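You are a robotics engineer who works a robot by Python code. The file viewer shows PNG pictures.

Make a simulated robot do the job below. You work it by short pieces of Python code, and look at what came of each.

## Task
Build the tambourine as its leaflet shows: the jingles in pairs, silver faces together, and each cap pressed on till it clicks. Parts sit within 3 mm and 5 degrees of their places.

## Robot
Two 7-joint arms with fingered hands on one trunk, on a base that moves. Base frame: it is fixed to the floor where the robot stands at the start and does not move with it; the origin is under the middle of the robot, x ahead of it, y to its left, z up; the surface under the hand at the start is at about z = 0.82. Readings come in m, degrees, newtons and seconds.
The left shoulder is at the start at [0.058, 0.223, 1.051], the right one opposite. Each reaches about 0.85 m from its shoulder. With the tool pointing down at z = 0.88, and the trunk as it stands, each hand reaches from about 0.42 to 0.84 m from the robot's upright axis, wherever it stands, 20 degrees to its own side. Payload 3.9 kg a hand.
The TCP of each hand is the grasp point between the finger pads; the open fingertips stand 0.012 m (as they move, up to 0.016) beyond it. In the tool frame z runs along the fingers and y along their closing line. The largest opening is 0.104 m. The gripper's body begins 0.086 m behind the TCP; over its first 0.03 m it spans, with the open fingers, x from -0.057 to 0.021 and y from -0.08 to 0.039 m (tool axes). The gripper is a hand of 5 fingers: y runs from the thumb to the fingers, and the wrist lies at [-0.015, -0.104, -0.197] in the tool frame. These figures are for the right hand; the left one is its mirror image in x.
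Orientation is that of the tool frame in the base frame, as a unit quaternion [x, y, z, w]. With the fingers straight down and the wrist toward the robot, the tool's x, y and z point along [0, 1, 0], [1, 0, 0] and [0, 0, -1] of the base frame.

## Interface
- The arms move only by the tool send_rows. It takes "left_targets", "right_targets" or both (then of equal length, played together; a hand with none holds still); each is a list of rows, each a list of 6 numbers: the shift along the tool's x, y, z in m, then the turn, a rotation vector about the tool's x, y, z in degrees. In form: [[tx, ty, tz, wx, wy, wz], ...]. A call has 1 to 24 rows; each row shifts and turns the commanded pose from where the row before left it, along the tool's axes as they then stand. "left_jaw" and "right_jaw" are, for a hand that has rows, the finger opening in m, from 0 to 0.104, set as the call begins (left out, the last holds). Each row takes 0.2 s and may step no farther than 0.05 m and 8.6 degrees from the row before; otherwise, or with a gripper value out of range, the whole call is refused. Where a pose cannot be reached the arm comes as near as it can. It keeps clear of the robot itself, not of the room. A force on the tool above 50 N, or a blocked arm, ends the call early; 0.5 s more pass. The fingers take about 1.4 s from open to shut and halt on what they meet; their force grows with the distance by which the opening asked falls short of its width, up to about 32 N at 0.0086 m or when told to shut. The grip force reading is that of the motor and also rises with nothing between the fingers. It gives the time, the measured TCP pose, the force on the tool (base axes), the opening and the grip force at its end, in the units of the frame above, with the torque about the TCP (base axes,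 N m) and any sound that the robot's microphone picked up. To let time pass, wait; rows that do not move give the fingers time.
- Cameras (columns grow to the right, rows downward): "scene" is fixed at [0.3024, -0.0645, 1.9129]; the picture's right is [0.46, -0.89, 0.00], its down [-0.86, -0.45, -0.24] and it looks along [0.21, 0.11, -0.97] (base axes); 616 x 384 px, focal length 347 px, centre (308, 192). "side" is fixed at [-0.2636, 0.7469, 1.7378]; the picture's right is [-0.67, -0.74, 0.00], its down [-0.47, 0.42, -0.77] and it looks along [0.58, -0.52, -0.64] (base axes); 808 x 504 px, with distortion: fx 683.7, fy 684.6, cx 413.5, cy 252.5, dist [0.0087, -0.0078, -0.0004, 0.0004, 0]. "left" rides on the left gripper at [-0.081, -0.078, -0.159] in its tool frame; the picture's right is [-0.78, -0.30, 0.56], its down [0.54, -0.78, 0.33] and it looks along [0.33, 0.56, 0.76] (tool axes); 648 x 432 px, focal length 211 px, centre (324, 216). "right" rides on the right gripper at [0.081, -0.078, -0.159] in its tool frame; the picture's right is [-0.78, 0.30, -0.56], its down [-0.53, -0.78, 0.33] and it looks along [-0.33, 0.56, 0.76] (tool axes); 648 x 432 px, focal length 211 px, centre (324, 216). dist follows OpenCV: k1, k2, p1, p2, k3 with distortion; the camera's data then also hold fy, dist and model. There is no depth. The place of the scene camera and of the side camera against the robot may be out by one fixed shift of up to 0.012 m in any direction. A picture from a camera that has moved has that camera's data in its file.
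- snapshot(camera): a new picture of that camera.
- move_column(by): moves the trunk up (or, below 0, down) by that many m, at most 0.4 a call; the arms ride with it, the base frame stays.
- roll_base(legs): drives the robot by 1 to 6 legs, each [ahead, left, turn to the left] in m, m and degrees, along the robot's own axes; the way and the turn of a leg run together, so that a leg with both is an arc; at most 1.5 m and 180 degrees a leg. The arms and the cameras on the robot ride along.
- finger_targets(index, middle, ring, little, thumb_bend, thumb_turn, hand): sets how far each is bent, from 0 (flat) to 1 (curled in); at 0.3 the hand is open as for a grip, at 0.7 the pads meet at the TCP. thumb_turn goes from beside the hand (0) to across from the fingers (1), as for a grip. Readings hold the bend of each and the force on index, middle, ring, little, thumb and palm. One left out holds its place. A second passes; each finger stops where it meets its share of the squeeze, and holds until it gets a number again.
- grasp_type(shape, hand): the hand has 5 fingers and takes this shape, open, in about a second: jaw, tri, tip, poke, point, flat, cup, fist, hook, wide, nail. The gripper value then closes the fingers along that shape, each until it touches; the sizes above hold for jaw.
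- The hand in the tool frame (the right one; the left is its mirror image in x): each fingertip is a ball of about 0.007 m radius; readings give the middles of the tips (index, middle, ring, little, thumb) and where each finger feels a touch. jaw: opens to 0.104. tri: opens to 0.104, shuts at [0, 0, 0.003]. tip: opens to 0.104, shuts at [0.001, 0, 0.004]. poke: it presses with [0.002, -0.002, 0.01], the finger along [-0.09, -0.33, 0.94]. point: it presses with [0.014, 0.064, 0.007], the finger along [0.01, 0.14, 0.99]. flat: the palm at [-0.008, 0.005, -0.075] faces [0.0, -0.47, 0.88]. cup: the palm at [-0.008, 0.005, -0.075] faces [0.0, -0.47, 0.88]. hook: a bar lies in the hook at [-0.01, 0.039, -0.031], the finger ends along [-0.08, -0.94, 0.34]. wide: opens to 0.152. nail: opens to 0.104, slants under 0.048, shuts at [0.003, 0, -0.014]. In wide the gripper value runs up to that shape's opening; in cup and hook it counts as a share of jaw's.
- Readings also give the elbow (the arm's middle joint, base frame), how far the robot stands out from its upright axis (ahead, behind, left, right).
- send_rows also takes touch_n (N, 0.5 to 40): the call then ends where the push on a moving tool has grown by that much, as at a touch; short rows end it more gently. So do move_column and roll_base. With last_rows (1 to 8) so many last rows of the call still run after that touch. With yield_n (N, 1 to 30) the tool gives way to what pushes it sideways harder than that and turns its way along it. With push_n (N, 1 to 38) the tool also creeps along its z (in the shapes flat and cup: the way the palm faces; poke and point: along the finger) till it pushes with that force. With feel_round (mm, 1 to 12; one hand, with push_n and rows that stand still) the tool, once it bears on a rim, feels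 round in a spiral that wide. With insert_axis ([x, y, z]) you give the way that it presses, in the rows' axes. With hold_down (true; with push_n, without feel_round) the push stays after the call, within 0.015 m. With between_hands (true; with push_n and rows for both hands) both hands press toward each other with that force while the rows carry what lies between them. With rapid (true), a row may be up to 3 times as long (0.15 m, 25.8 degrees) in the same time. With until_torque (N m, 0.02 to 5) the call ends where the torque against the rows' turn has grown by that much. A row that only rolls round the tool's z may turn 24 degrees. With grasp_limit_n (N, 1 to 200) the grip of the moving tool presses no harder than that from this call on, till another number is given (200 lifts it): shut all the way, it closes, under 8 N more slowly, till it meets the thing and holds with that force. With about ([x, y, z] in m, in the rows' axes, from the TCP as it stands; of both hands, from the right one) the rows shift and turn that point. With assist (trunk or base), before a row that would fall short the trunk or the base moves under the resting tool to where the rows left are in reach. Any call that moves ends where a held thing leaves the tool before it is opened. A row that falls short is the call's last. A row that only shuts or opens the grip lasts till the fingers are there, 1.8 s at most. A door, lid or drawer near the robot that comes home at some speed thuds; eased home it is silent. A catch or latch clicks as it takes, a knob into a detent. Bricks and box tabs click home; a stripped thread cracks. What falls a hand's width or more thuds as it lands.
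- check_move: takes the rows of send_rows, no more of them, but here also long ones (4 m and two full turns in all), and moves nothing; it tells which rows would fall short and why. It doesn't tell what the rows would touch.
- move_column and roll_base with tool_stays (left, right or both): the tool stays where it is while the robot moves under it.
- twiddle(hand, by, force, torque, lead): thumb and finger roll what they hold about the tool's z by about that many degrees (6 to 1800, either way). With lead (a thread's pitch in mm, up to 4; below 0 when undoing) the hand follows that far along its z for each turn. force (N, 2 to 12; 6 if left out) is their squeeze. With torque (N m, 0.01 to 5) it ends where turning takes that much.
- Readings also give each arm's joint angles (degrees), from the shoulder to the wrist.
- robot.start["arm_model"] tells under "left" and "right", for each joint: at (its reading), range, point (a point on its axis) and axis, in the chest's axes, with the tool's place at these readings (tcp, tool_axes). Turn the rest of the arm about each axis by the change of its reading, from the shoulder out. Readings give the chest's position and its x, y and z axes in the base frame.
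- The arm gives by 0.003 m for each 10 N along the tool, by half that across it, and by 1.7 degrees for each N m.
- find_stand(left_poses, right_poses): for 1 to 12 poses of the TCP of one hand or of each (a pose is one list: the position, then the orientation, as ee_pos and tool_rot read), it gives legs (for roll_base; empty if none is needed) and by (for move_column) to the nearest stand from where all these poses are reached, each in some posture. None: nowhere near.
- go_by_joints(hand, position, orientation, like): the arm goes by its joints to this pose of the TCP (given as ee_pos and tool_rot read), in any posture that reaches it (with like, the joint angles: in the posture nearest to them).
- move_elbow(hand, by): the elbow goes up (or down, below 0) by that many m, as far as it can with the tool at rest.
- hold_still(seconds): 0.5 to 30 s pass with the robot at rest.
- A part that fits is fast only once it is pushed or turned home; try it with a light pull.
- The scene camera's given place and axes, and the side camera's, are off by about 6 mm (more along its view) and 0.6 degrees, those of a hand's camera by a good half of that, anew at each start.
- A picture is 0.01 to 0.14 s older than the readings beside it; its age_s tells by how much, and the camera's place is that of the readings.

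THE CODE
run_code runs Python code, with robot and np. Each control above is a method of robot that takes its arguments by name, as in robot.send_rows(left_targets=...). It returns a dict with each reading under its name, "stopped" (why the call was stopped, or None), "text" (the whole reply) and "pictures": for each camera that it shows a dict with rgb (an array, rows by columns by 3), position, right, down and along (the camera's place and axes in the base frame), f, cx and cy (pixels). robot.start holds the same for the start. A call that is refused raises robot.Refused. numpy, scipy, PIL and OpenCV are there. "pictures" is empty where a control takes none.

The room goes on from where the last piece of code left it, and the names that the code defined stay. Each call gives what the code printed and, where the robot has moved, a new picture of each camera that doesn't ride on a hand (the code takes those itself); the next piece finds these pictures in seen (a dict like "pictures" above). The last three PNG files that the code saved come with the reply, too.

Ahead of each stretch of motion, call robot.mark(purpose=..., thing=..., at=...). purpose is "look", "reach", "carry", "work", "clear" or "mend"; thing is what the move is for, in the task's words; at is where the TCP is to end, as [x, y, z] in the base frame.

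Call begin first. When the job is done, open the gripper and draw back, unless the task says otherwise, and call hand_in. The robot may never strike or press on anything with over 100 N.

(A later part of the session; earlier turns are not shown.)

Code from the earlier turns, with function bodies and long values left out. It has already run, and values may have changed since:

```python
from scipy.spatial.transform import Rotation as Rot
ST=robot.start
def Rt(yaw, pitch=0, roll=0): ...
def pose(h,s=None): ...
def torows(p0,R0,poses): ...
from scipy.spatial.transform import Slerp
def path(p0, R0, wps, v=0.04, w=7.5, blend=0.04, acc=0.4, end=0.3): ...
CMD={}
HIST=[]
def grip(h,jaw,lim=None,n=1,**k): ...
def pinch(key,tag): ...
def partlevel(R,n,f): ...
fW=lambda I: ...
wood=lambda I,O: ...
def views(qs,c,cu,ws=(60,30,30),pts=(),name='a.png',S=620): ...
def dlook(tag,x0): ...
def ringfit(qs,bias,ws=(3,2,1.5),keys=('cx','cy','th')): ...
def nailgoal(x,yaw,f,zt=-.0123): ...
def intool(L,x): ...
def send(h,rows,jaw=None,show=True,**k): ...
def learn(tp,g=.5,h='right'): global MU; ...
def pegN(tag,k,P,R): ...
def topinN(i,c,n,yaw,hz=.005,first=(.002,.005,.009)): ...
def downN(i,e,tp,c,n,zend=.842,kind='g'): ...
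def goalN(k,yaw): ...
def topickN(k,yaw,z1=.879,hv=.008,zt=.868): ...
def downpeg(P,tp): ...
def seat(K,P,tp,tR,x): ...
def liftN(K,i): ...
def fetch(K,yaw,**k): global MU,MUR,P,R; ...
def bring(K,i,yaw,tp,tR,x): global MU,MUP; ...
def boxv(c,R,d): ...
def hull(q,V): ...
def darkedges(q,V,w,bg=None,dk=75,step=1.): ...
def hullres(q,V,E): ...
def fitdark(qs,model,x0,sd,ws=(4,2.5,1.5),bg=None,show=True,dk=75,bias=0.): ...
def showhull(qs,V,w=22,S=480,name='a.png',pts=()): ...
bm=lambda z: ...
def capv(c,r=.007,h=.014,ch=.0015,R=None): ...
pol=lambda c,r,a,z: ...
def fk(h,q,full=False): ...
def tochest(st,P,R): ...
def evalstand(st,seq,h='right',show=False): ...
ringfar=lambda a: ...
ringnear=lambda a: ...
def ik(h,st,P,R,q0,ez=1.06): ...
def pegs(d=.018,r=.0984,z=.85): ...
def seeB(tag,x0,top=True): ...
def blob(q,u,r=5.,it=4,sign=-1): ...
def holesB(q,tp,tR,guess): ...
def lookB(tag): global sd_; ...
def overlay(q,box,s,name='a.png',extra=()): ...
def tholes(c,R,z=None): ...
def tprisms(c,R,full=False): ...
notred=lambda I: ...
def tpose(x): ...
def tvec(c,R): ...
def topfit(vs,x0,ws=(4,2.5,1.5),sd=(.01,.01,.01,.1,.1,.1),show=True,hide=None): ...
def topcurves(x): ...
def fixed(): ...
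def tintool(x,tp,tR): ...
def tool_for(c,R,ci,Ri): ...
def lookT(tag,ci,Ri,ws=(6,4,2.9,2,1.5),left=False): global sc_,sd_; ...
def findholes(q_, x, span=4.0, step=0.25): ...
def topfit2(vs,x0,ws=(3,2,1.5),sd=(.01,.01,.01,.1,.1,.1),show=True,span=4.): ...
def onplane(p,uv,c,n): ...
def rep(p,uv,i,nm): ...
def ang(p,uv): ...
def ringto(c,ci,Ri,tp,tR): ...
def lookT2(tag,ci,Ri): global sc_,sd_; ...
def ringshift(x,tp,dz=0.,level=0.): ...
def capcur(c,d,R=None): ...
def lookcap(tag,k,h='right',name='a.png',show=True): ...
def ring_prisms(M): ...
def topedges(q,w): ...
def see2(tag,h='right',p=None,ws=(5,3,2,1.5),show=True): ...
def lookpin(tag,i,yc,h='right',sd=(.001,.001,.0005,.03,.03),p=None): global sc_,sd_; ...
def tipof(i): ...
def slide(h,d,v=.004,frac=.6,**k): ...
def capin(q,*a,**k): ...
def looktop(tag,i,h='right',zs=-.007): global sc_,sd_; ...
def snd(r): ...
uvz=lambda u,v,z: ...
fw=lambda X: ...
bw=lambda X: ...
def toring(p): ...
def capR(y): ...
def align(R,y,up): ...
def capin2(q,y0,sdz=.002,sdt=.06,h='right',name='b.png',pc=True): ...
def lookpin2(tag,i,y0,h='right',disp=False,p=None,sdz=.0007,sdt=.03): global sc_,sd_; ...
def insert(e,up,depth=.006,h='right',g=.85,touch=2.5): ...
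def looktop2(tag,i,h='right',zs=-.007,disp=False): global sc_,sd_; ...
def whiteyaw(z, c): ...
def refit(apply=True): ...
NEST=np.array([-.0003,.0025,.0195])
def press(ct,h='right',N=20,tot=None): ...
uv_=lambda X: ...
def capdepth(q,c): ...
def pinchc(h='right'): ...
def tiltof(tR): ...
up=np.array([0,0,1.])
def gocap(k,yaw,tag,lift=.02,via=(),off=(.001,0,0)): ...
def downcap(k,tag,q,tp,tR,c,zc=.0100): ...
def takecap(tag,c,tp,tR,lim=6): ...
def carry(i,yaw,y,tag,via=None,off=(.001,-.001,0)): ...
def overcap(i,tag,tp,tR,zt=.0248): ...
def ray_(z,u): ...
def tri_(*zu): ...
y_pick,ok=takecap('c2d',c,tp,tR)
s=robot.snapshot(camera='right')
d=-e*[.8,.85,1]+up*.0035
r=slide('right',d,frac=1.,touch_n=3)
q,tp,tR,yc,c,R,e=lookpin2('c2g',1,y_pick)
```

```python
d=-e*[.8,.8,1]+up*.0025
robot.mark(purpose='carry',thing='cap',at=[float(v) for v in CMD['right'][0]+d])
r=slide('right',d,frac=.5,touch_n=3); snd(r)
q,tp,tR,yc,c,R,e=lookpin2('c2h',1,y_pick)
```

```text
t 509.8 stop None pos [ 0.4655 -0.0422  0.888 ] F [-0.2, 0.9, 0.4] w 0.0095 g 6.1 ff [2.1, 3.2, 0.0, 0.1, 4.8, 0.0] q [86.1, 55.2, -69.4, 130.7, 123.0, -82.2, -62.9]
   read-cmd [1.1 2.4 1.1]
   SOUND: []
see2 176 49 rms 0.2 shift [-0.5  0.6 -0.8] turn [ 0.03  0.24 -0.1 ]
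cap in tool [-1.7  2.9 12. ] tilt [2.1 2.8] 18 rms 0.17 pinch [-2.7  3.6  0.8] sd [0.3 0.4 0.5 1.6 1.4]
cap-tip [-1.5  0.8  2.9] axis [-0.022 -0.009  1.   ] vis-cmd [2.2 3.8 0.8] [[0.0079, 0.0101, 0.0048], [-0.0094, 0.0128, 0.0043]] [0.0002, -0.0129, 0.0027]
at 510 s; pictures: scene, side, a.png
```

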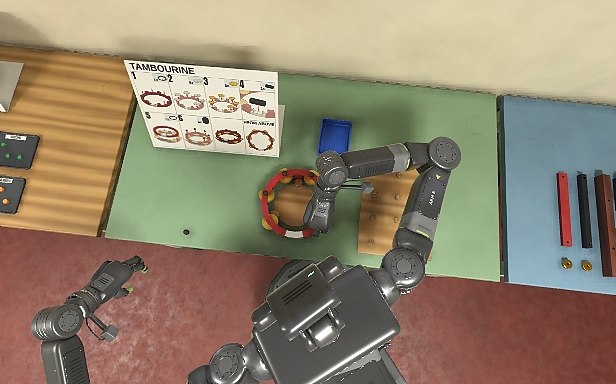

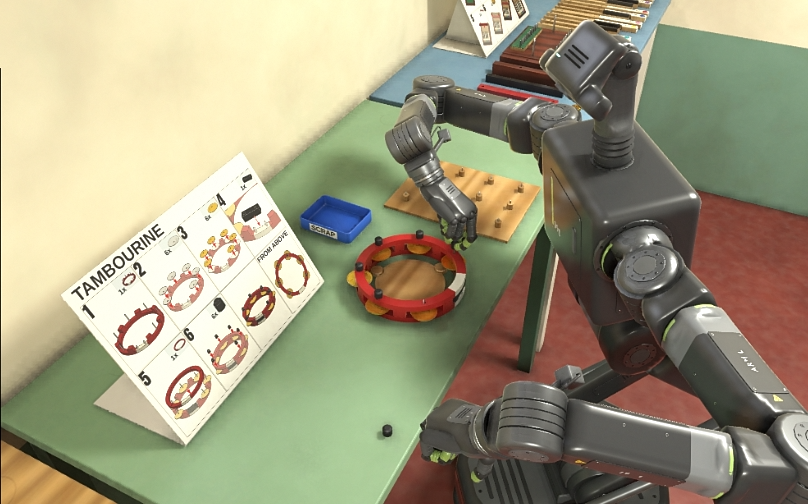

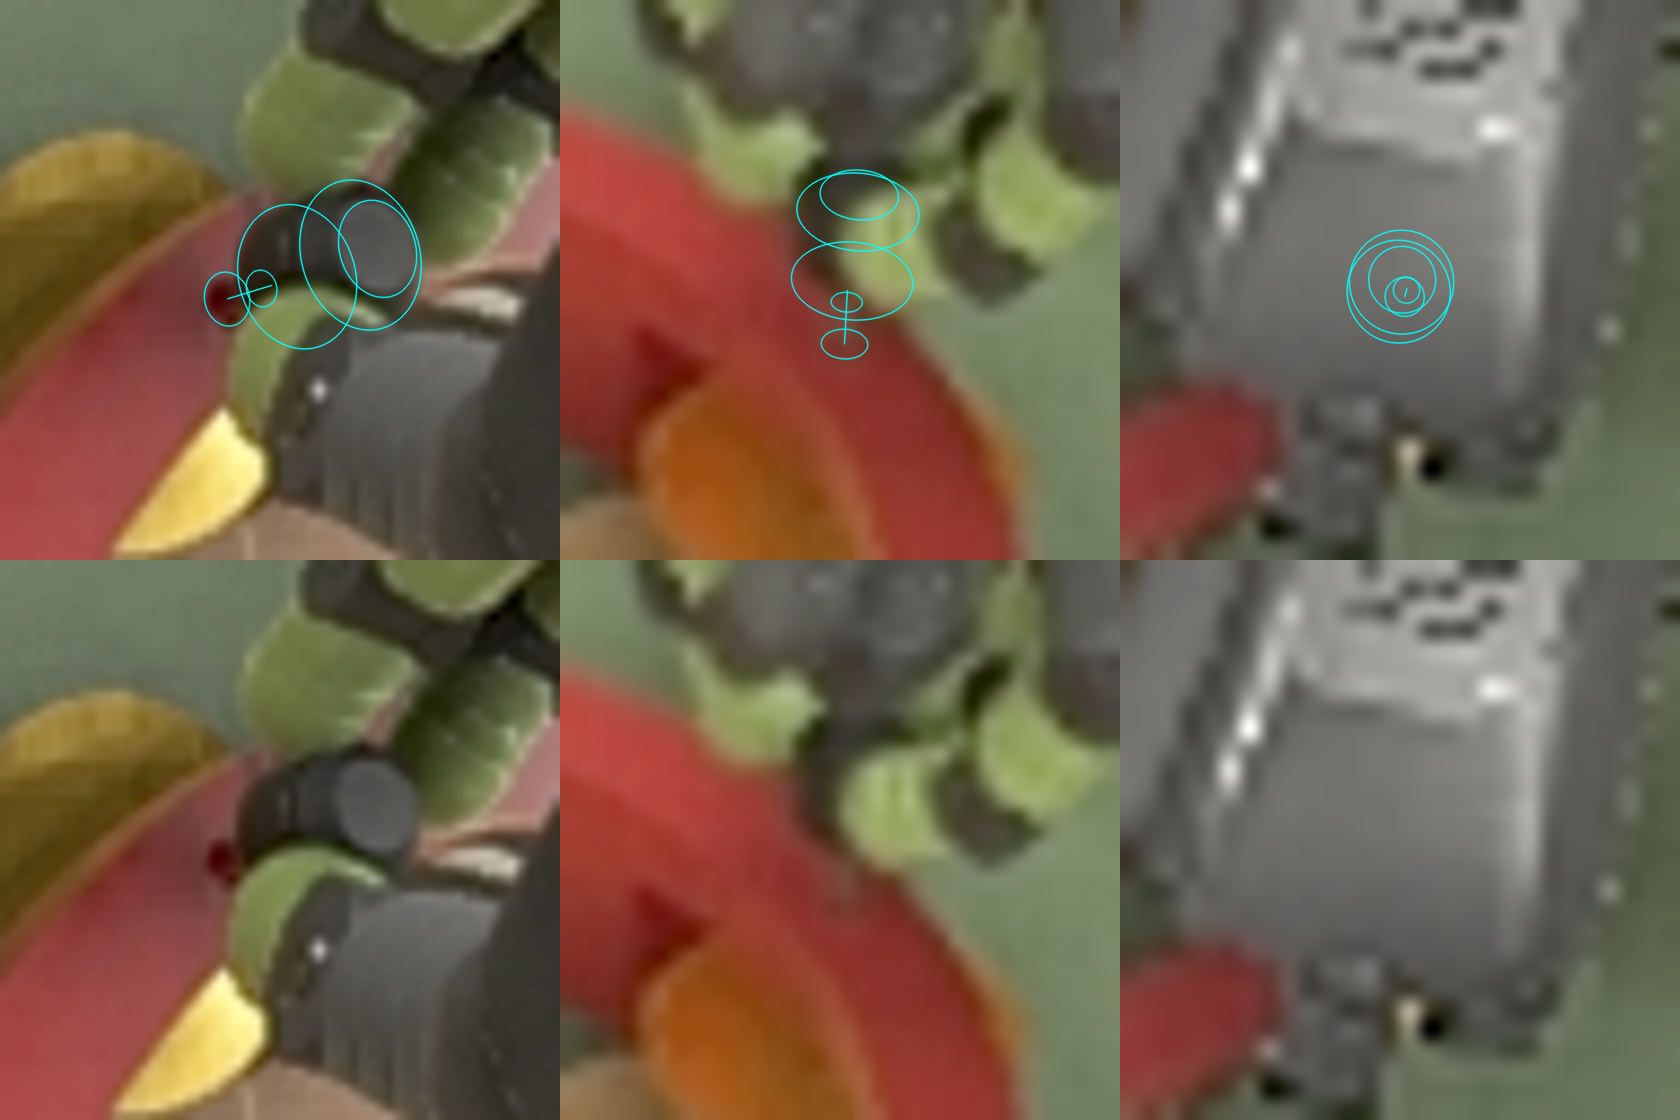

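```python
r=insert(e,up,.006,g=.55)
q,tp,tR,yc,c,R,e=lookpin2('c2i',1,y_pick)
```

```text
t 512.0 stop stopped in row 8 (right hand): the force on the tool changed by as much as was asked; the commanded pose now lies on the row's line, as far along as the tool got pos [ 0.4684 -0.0442  0.8826] F [0.0, 1.0, 0.9] w 0.0096 g 6.4 ff [2.3, 3.5, 0.0, 0.0, 5.0, 0.1] q [85.2, 55.8, -69.5, 130.7, 122.4, -82.2, -63.8]
   read-cmd [0. 0. 0.]
   SOUND: []
see2 162 45 rms 0.21 shift [-0.6 -0.  -0.6] turn [ 0.01  0.14 -0.1 ]
cap in tool [-1.7  2.7 10.8] tilt [2.2 1.2] 14 rms 0.14 pinch [-1.4  3.1  0.4] sd [0.3 0.4 0.5 1.6 1.5]
cap-tip [ 1.6  0.  -1.3] axis [-0.016 -0.038  0.999] vis-cmd [ 4.2  3.4 -0.2] [[0.0079, 0.0101, 0.0048], [-0.0091, 0.011, 0.0029]] [0.0002, -0.0129, 0.0027]
at 512 s; pictures: scene, side, a.png
```

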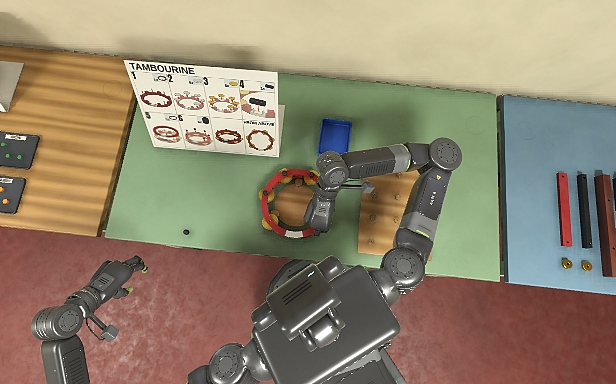

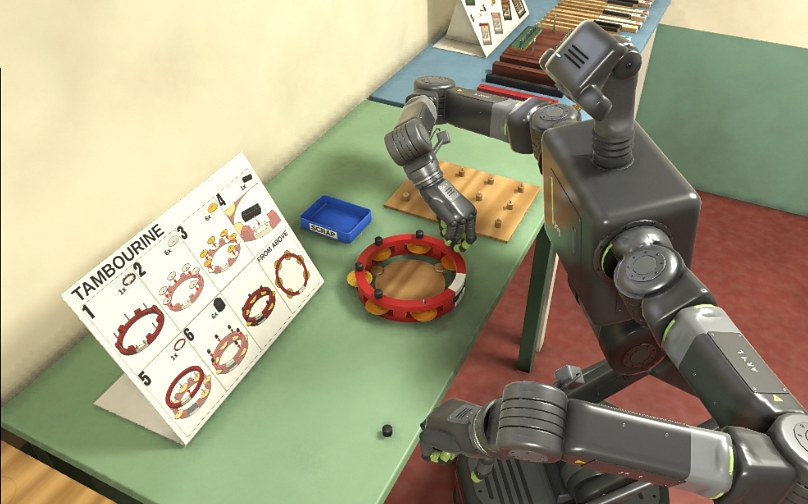

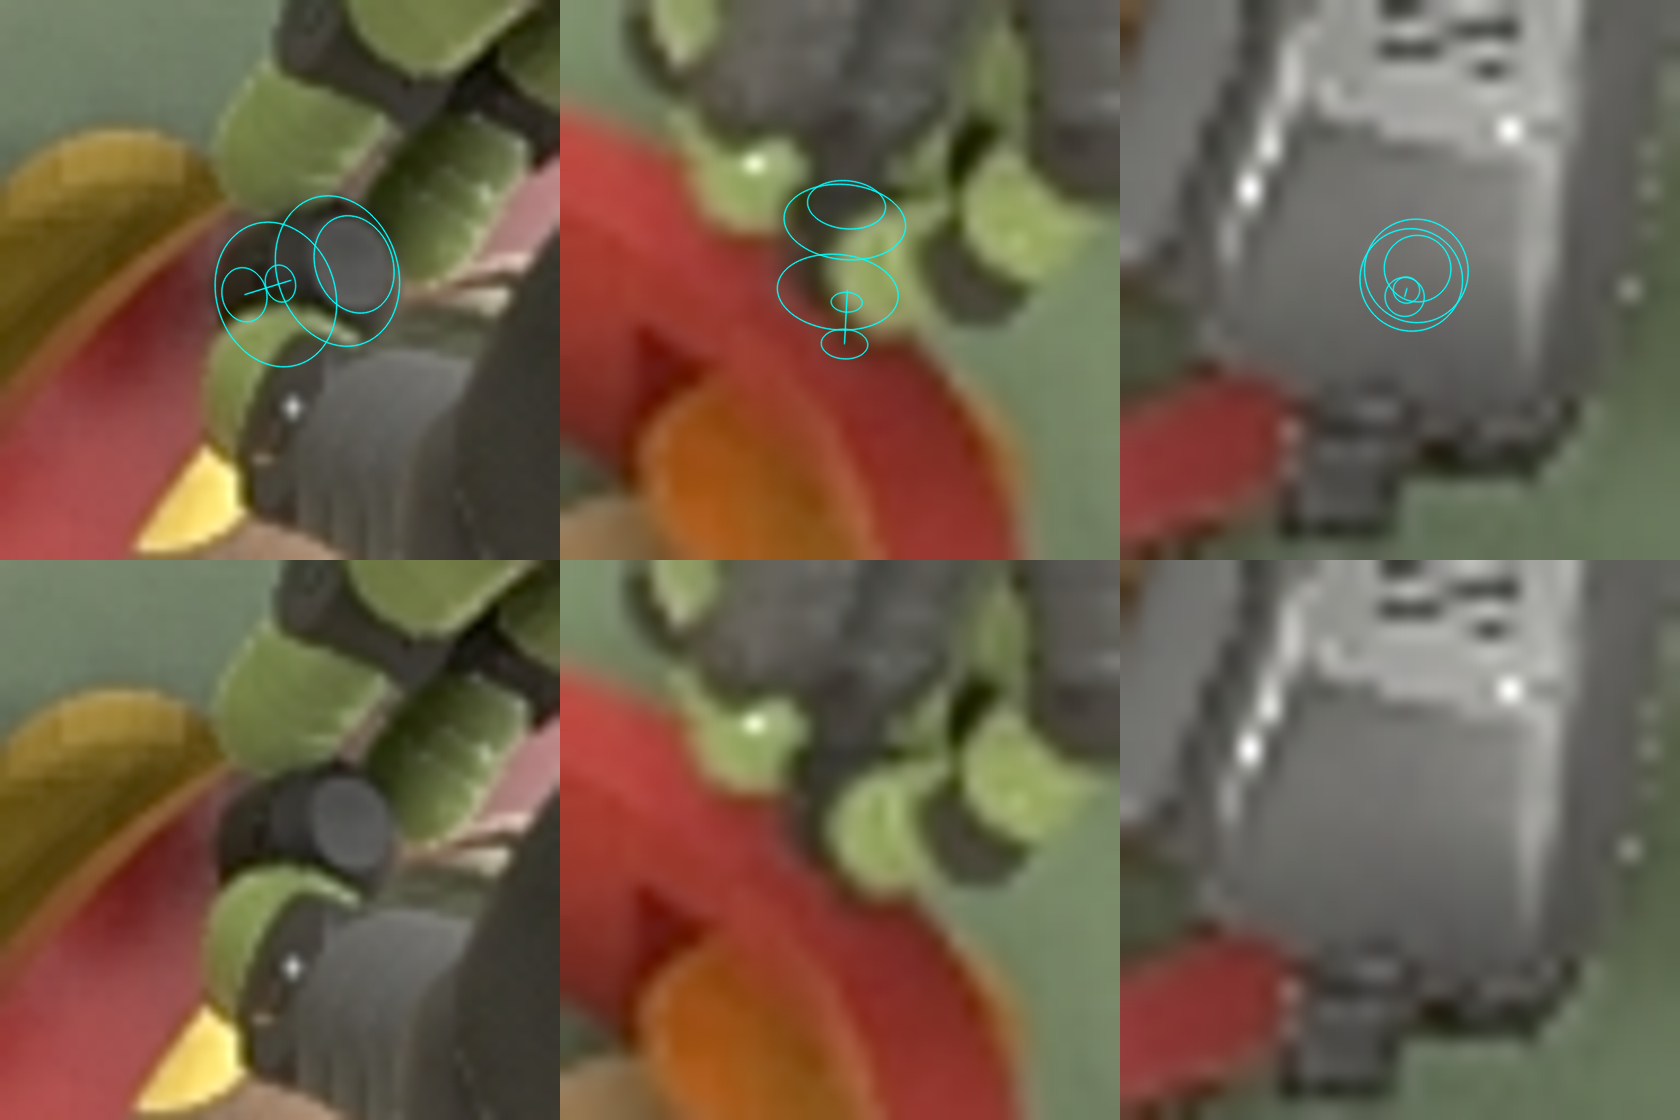

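```python
p0,R0=CMD['right']; print(np.round(p0,4))
ds=[(-.6,0,0),(-1.,0,-.5),(-1.1,0,-1.5),(-1.1,0,-2.8),(-1.1,0,-4.),(-1.1,0,-5.)]
robot.mark(purpose='carry',thing='cap',at=[float(v) for v in p0+np.array(ds[-1])/1000])
r=send('right',torows(p0,R0,[(p0+np.array(d)/1000,R0) for d in ds]),touch_n=2.5); snd(r)
q,tp,tR,yc,c,R,e=lookpin2('c2j',1,yc)
```

```text
[ 0.4652 -0.045   0.8826]
t 513.5 stop None pos [ 0.4646 -0.0434  0.8769] F [0.2, 1.2, -0.3] w 0.0096 g 6.4 ff [1.9, 3.8, 0.0, 0.0, 4.9, 0.0] q [84.4, 55.6, -69.9, 131.0, 121.4, -81.6, -63.8]
   read-cmd [ 0.5  1.6 -0.7]
   SOUND: []
see2 133 45 rms 0.19 shift [-0.6  0.5 -1.3] turn [ 0.02  0.14 -0.08]
cap in tool [-0.9  2.8 11.4] tilt [1.7 2.7] 12 rms 0.37 pinch [-2.   3.3  0.4] sd [0.3 0.4 0.5 1.6 1.5]
cap-tip [-0.6 -0.5 -7.6] axis [-0.017 -0.01   1.   ] vis-cmd [ 3.   3.7 -0.9] [[0.0079, 0.0101, 0.0048], [-0.0088, 0.0121, 0.0029]] [0.0002, -0.0129, 0.0027]
at 514 s; pictures: scene, side, a.png
```

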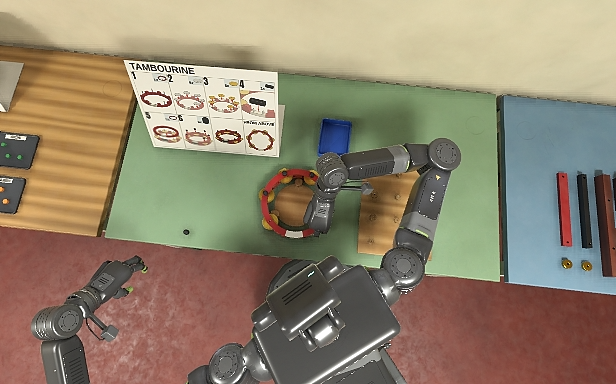

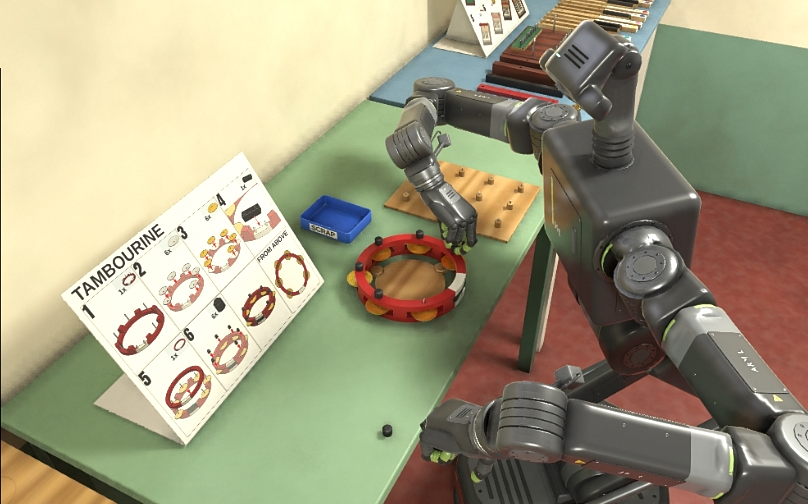

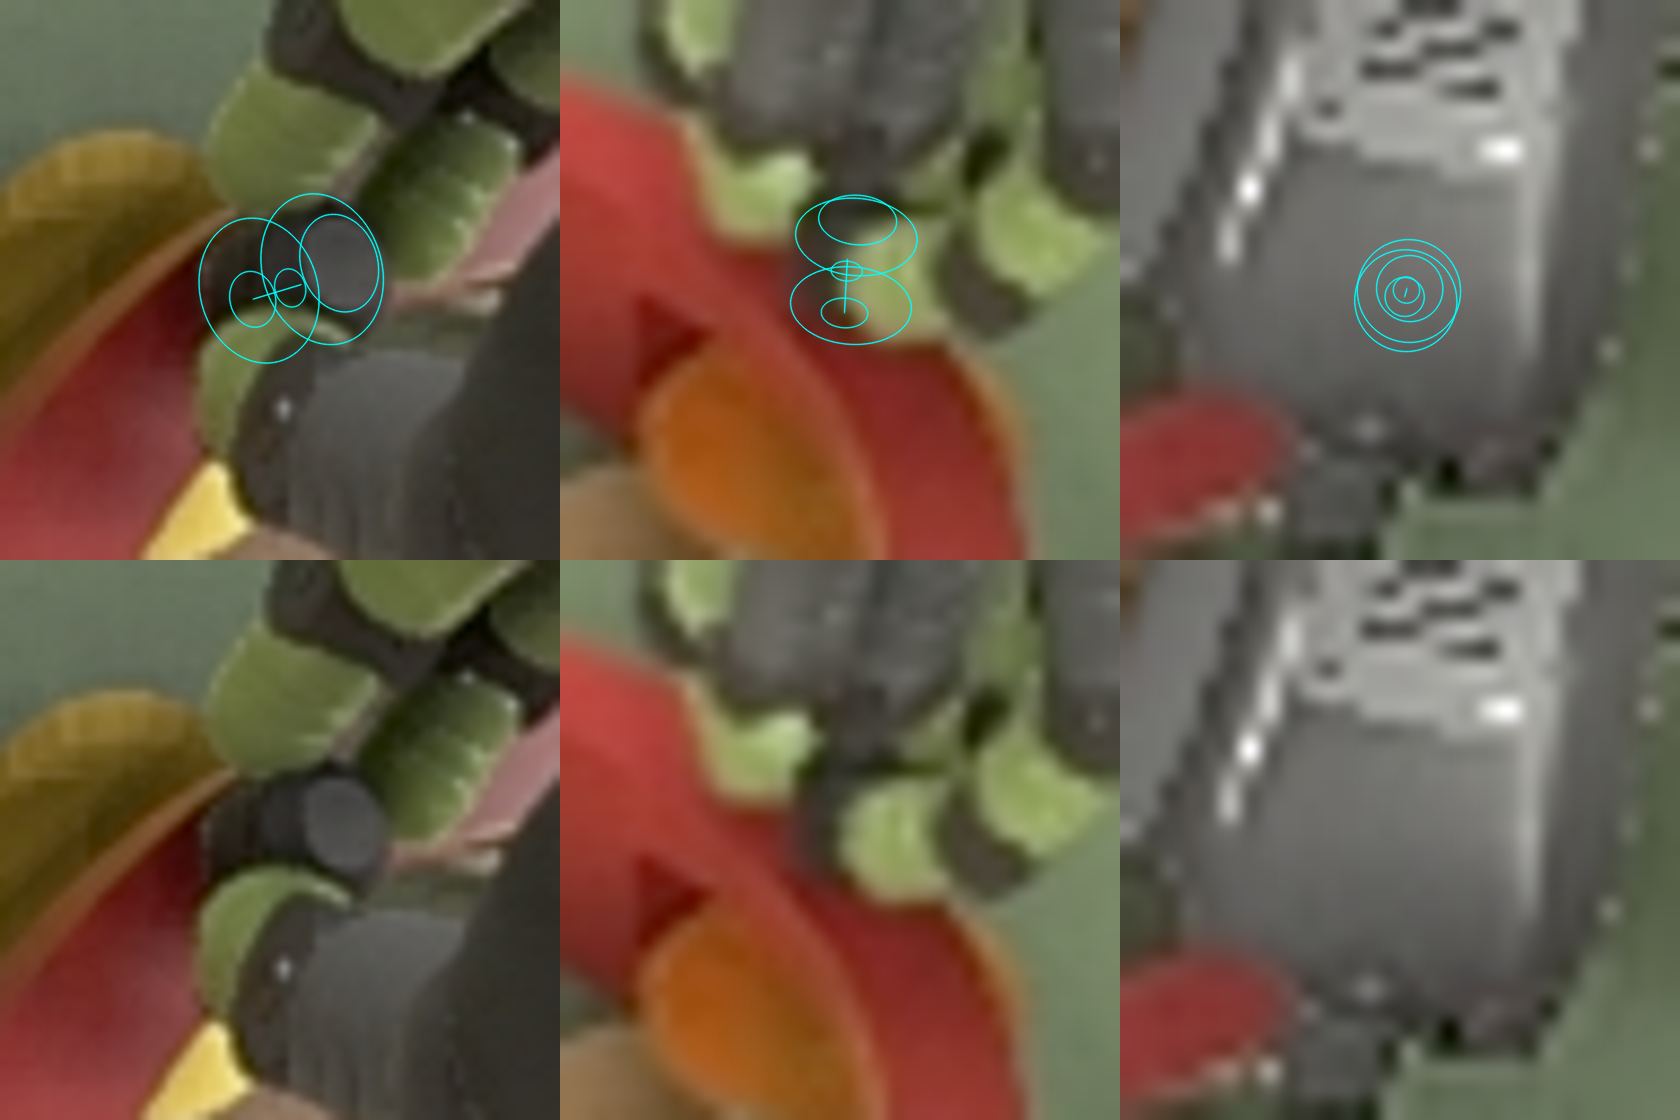

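```python
def overcap(i,tag,tp,tR,yaw,zt=.0252):
    p0,R0=CMD['right']; X=tipof(i)+[0,0,-.0075]; R1=Rt(yaw)*pose('right')[1].inv()*R0; tR1=R1*R0.inv()*tR
    d=X-(tp+tR1.apply(np.r_[NEST[:2],zt])); d[:2]*=.8; print('move',np.round(d*1000,1),'turn',np.round(np.degrees((R1*R0.inv()).as_rotvec()),1))
    robot.mark(purpose='reach',thing='cap',at=[float(v) for v in p0+d])
    r=grip('right',.022); ff=r['right_finger forces']
    if max(ff[0],ff[1],ff[4])>1: print('still gripping'); return
    Rm=Slerp([0,1],Rot.concatenate([R0,R1]))(.4)
    ps=path(p0,R0,[(p0+d*[.3,.3,.5],Rm),(p0+d,R1)],v=.008,blend=.003,acc=.6,end=.4); r=send('right',torows(p0,R0,ps)); snd(r)
    out=looktop2(tag,i,zs=-.007)
    if out[4][2]>.0238 and np.hypot(*(out[3]-tipof(i))[:2])<.001: r=grip('right',0.,12); out=looktop2(tag+'2',i,zs=-.007)
    return out
q,tp,tR,c,ct=overcap(1,'c2k',tp,tR,195)
```

```text
move [-0.1  1.3 14. ] turn [-2.8 -1.3  0.4]
t 515.1 stop None pos [ 0.4647 -0.0434  0.8772] F [-0.7, -0.9, -0.5] w 0.0213 g 0.0 ff [0.0, 0.1, 0.0, 0.0, 0.0, 0.0] q [84.5, 55.6, -69.9, 131.0, 121.4, -81.7, -63.7]
   read-cmd [ 0.6  1.6 -0.4]
   tips [0.0077, 0.0182, 0.0041] [-0.0093, 0.0177, 0.0041] [-0.0003, -0.0186, 0.0029] []
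t 516.2 stop None pos [ 0.4642 -0.0422  0.8907] F [-0.2, -0.1, -0.2] w 0.0215 g 0.0 ff [0.0, 0.1, 0.0, 0.1, 0.0, 0.0] q [87.0, 52.9, -69.7, 129.3, 123.7, -84.8, -60.5]
   read-cmd [ 0.2  1.6 -0.9]
   SOUND: []
see2 175 51 rms 0.2 shift [-0.3  0.2 -0.4] turn [0.1  0.1  0.01]
cap-tip [-0.1 -0.2 -7.7] gap 1.3 cap in tool [-0.9  2.3 25.4] [[0.0077, 0.0182, 0.0041], [-0.0076, 0.0185, 0.0037]] [-0.0003, -0.0186, 0.0029]
t 517.6 stop None pos [ 0.4642 -0.0421  0.8909] F [-0.1, 0.4, -0.6] w 0.0 g 12.0 ff [0.1, 0.1, 0.0, 0.1, 0.1, 0.1] q [87.0, 52.9, -69.7, 129.3, 123.7, -84.7, -60.5]
   read-cmd [ 0.2  1.7 -0.7]
   tips [0.0085, 0.0032, 0.004] [-0.0093, 0.0045, 0.0023] [-0.0003, -0.0057, 0.0031] []
see2 167 46 rms 0.19 shift [-0.3  0.2 -0.5] turn [0.12 0.12 0.02]
cap-tip [ 0.  -0.  -7.9] gap 1.2 cap in tool [-0.7  2.  25.8] [[0.0085, 0.0032, 0.004], [-0.0093, 0.0045, 0.0023]] [-0.0003, -0.0057, 0.0031]
at 518 s; pictures: scene, side, a.png
```

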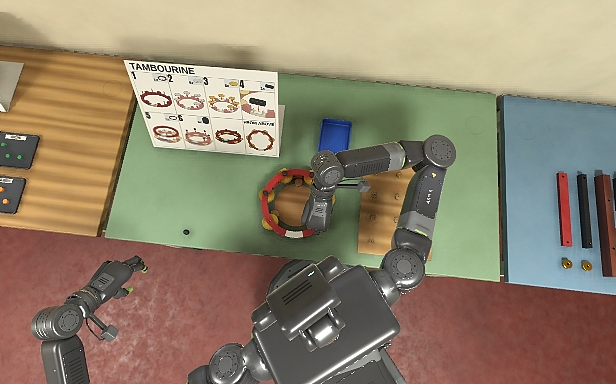

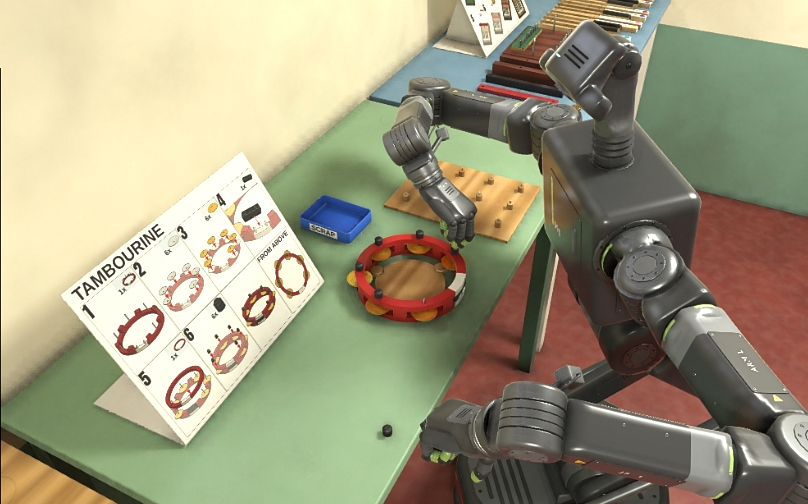

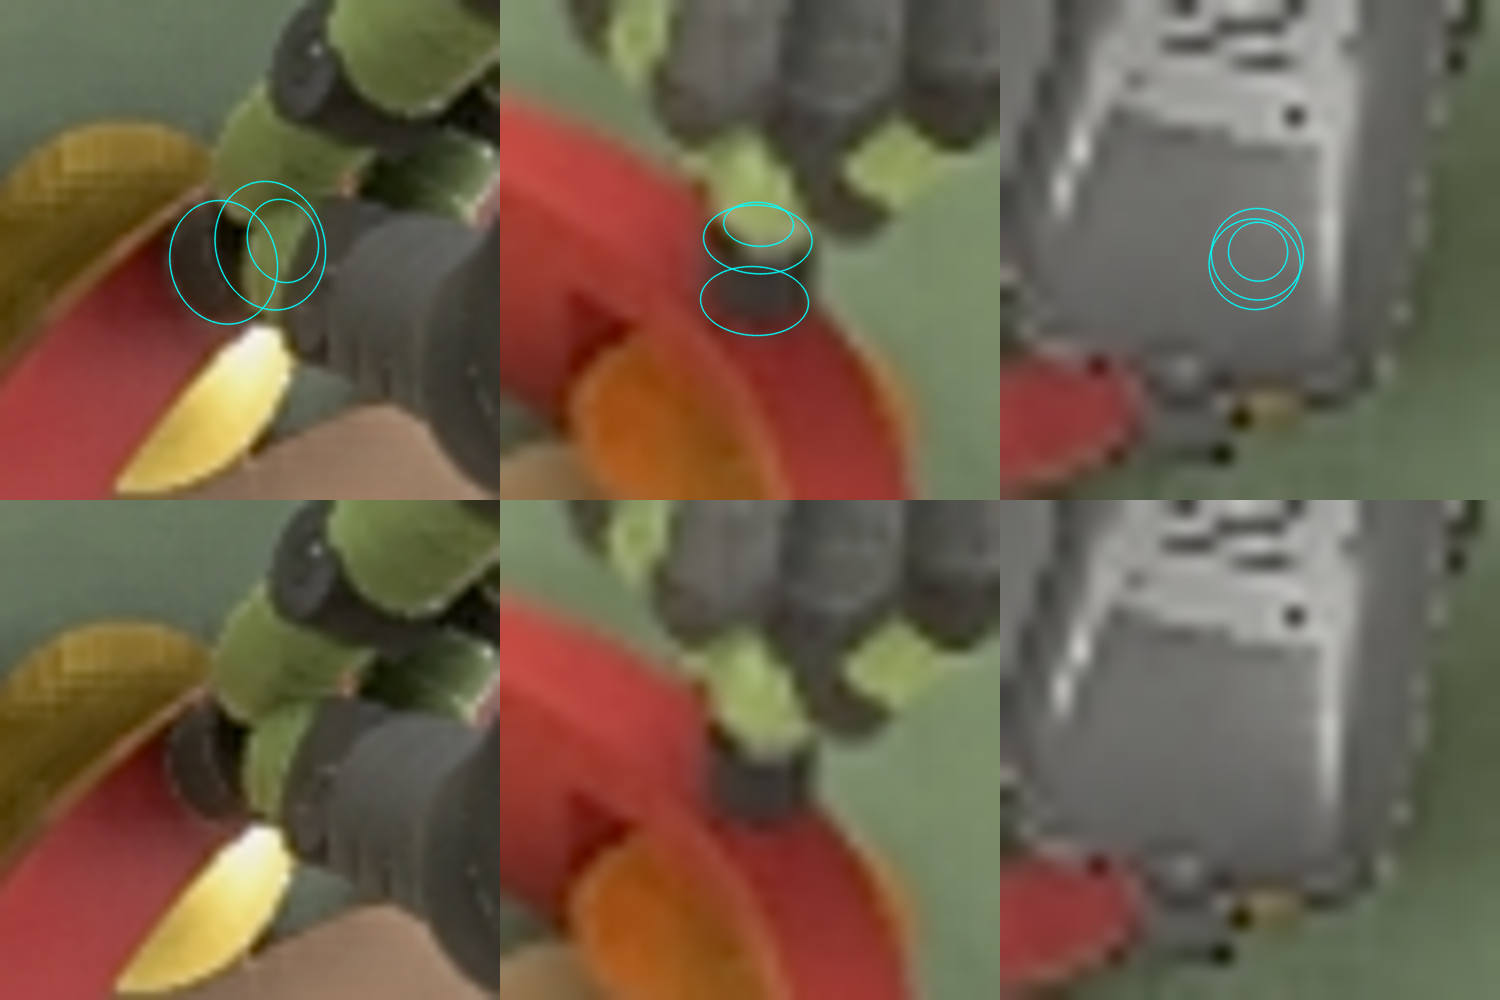

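```python
r=press(ct,N=26,tot=.0053+.0165)
q,tp,tR,c,ct=looktop2('c2l',1,zs=-.009)
```

```text
t 520.6 stop stopped in row 12 (right hand): the force on the tool changed by as much as was asked; the commanded pose now lies on the row's line, as far along as the tool got pos [ 0.4665 -0.0415  0.8855] F [0.1, -0.8, 6.1] w 0.0 g 7.7 ff [0.0, 0.0, 0.0, 0.0, 0.0, 0.1] q [85.8, 53.1, -69.5, 129.4, 122.4, -84.3, -61.2]
   read-cmd [0. 0. 0.]
   SOUND: ['heard: snap']
13 [[0.0087, 0.0032, 0.0041], [-0.0095, 0.0024, 0.0017]] [0.0007, -0.005, 0.0024] None
see2 150 49 rms 0.2 shift [-1.   0.  -1.2] turn [ 0.04  0.09 -0.09]
cap-tip [-0.1 -0.3 -8.3] gap 0.7 cap in tool [ 0.5  2.8 20.4] [[0.0087, 0.0032, 0.0041], [-0.0095, 0.0024, 0.0017]] [0.0007, -0.005, 0.0024]
at 521 s; pictures: scene, side, a.png
```

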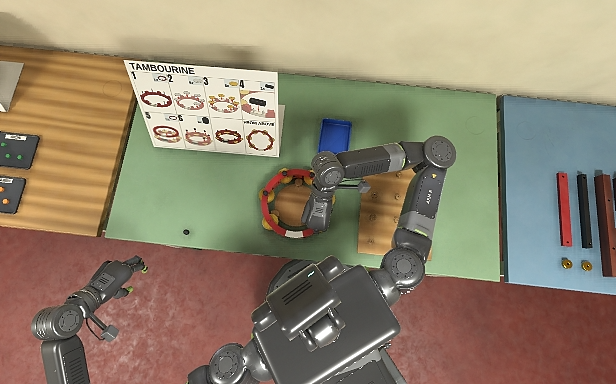

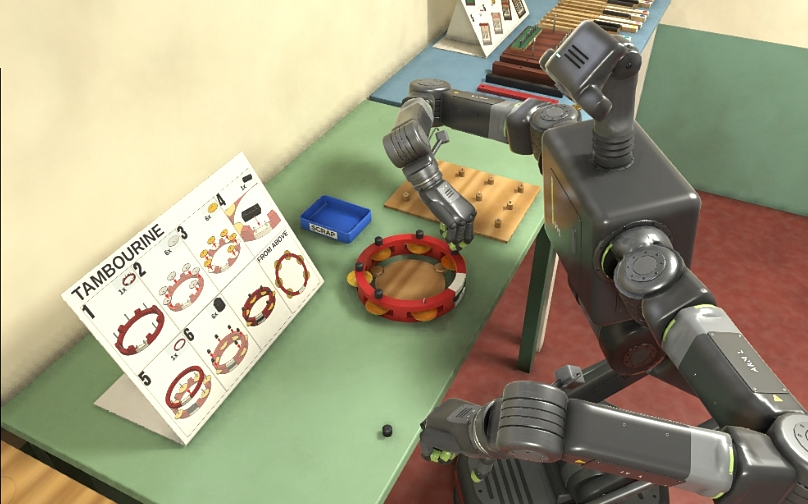

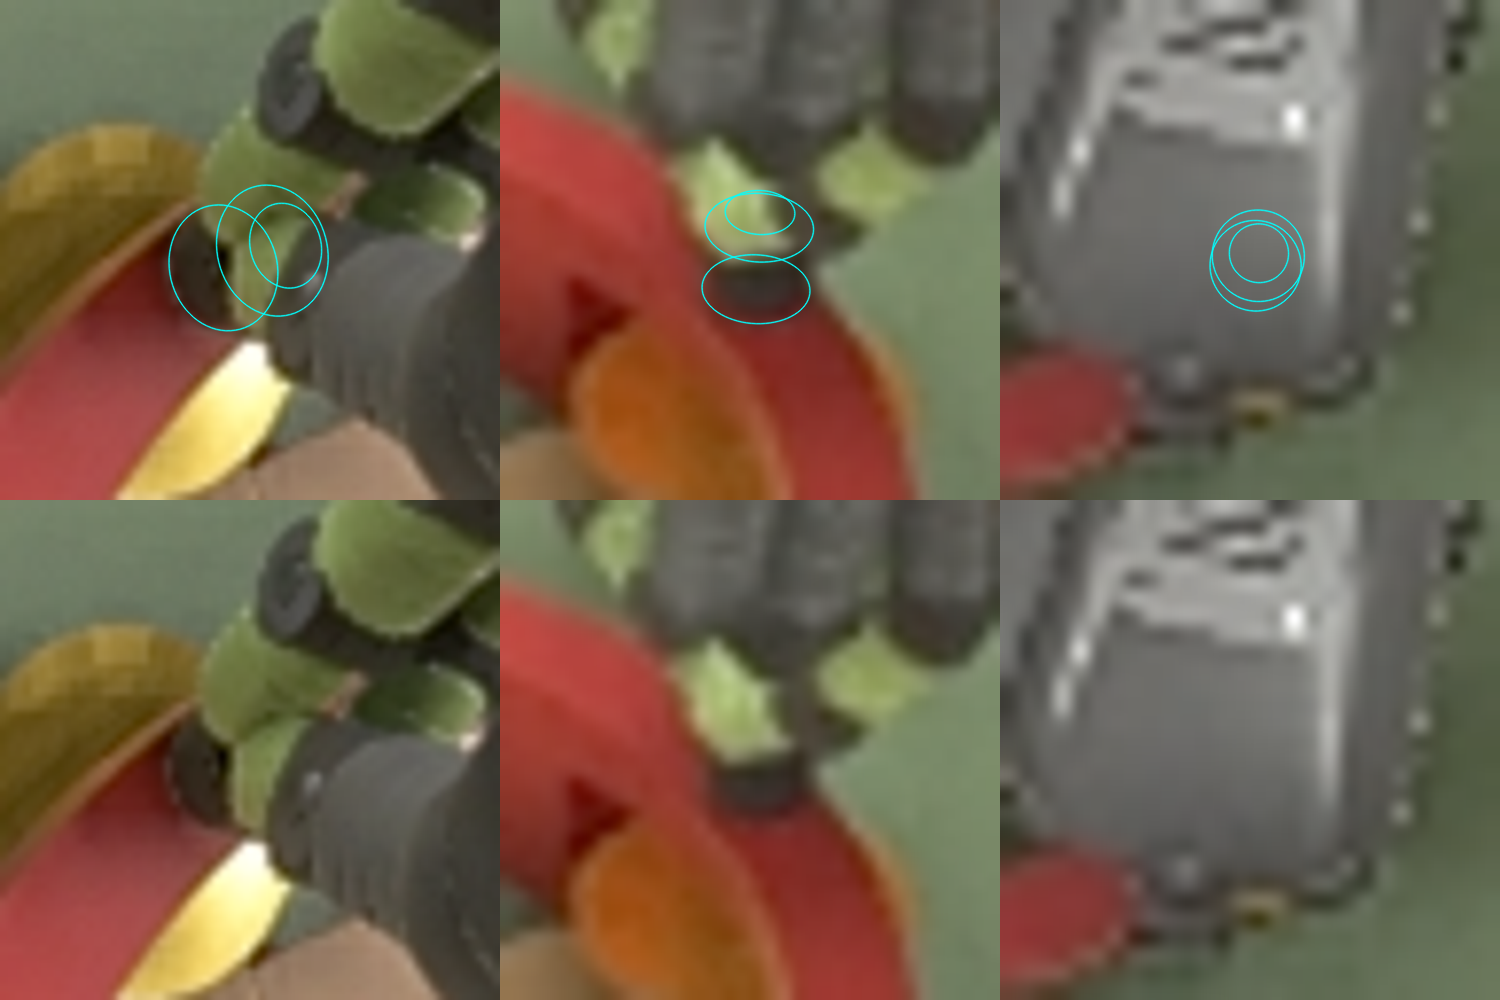

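```python
print(np.round(np.degrees((pose('right')[1]*CMD['right'][1].inv()).as_rotvec()),2))
CMD['right']=(CMD['right'][0],pose('right')[1])
sd_,sc_=fixed(); refit(apply=False)
out=gocap(3,130,'c3a',lift=.028)
q,tp,tR,c=out; print(ST['right_fingertips'],ST['left_ee_pos'])
```

```text
[0.8  0.11 0.28]
ring [0.4895 0.0561 0.8526] tilt [ 0.08 -0.  ] shift [ 0.  -0.6] white yaw side/scene [-155.69 -155.65] model -155.85
16 every row is in reach
rig
t 525.1 stop None pos [0.2549 0.3205 0.8462] F [-0.7, -0.4, -1.2] w 0.0323 g 0.0 ff [0.0, 0.0, 0.0, 0.0, 0.1, 0.0] q [96.7, -7.6, -87.3, 73.3, 81.0, -56.2, 9.5]
   read-cmd [ 1.3  2.4 -6.8]
   SOUND: []
fit [0.251  0.3224] [50] rms 0.1 sd [0.1 0.1]
cap in tool [ 3.9  5.6 22.6] tp [0.2575 0.3209 0.847 ] vis-cmd [ 3.9  2.8 -6. ]
[[0.0085, 0.0232, 0.0045], [-0.0084, 0.0228, 0.0043], [-0.0254, -0.0067, -0.0556], [-0.0358, -0.0084, -0.0623], [0.0005, -0.0241, 0.0027]] [0.0845, 0.331, 0.9407]
at 525 s; pictures: scene, side, a.png
```

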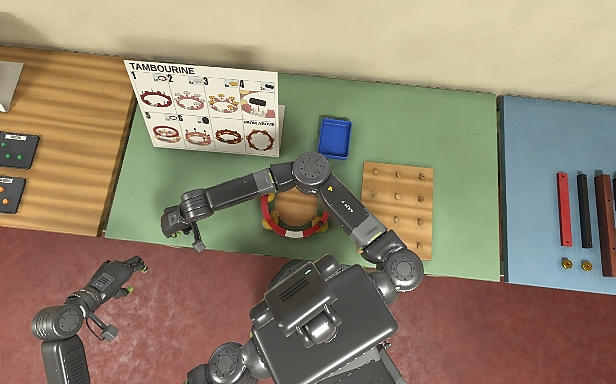

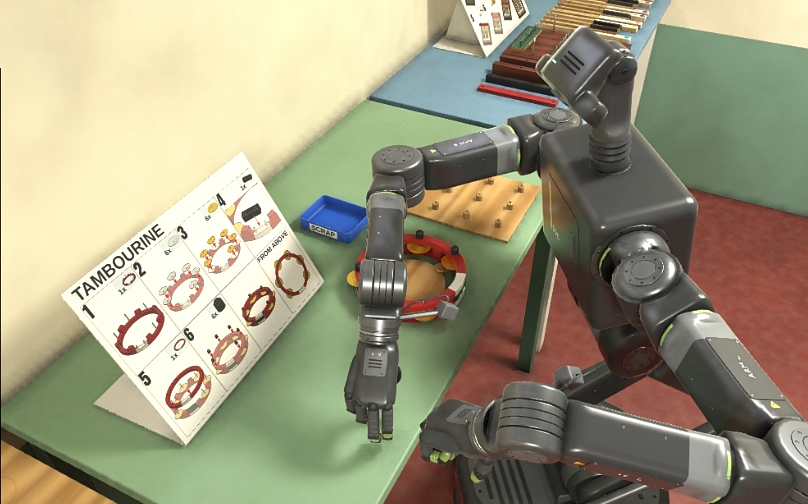

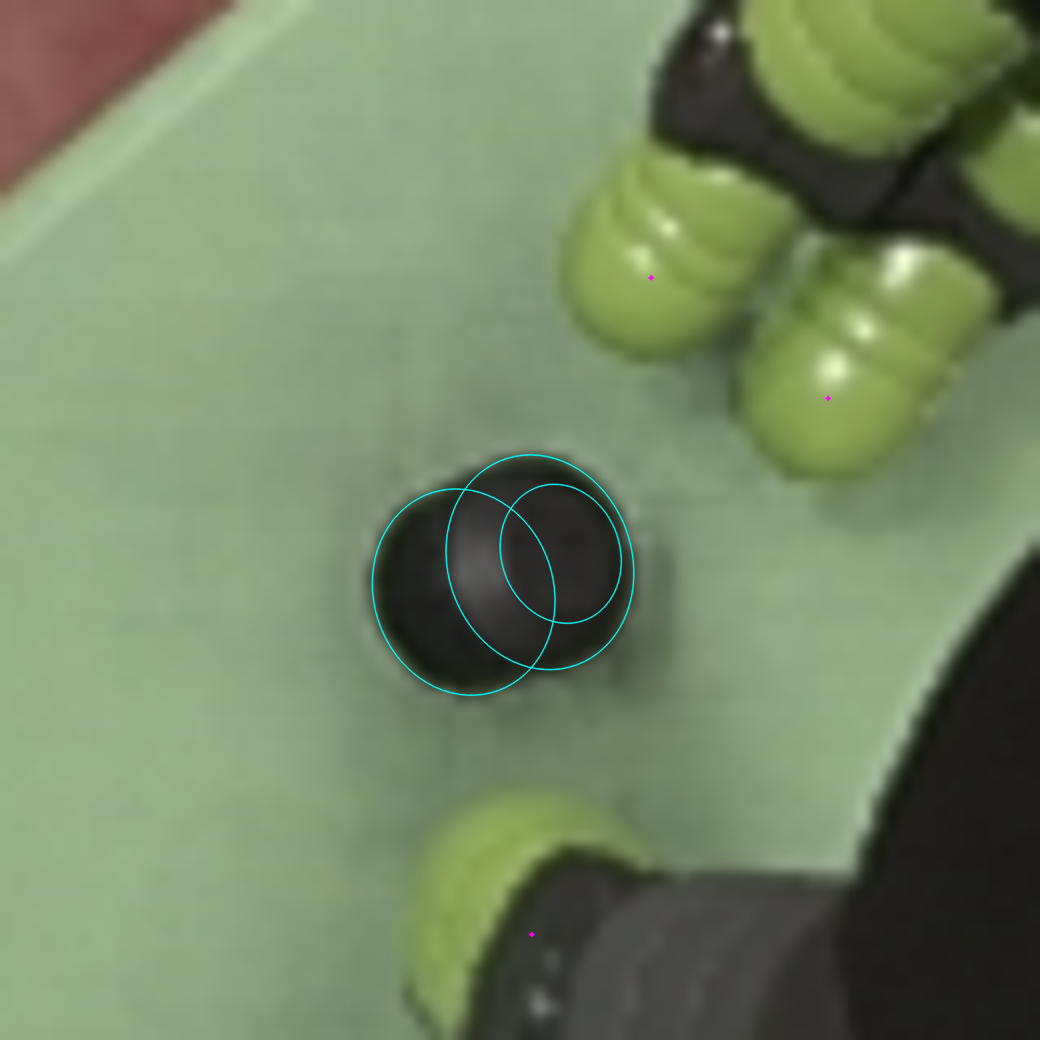

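```python
print(np.round(np.degrees((pose('right')[1]*CMD['right'][1].inv()).as_rotvec()),2),np.round(np.degrees(tiltof(tR)),1))
CMD['right']=pose('right')
q,tp,tR,c=downcap(3,'c3b',q,tp,tR,c)
```

```text
[-0.9  -0.21  0.13] [-0.7 -0.1]
move [ -4.7  -1.  -12.5]
t 526.4 stop None pos [0.2504 0.3186 0.8342] F [-0.2, 0.5, -0.3] w 0.0323 g 0.0 ff [0.0, 0.1, 0.0, 0.0, 0.0, 0.0] q [95.5, -7.8, -88.2, 73.8, 79.6, -55.3, 10.5]
   read-cmd [-0.5 -1.1  0.5]
fit [0.2514 0.3214] [52] rms 0.08 sd [0.1 0.1]
cap in tool [-0.3  3.8  9.2] tp [0.2536 0.3184 0.8336] vis-cmd [ 2.6 -1.3 -0. ]
blend in tool [-0.4  3.9  9.1]
at 526 s; pictures: scene, side, a.png
```

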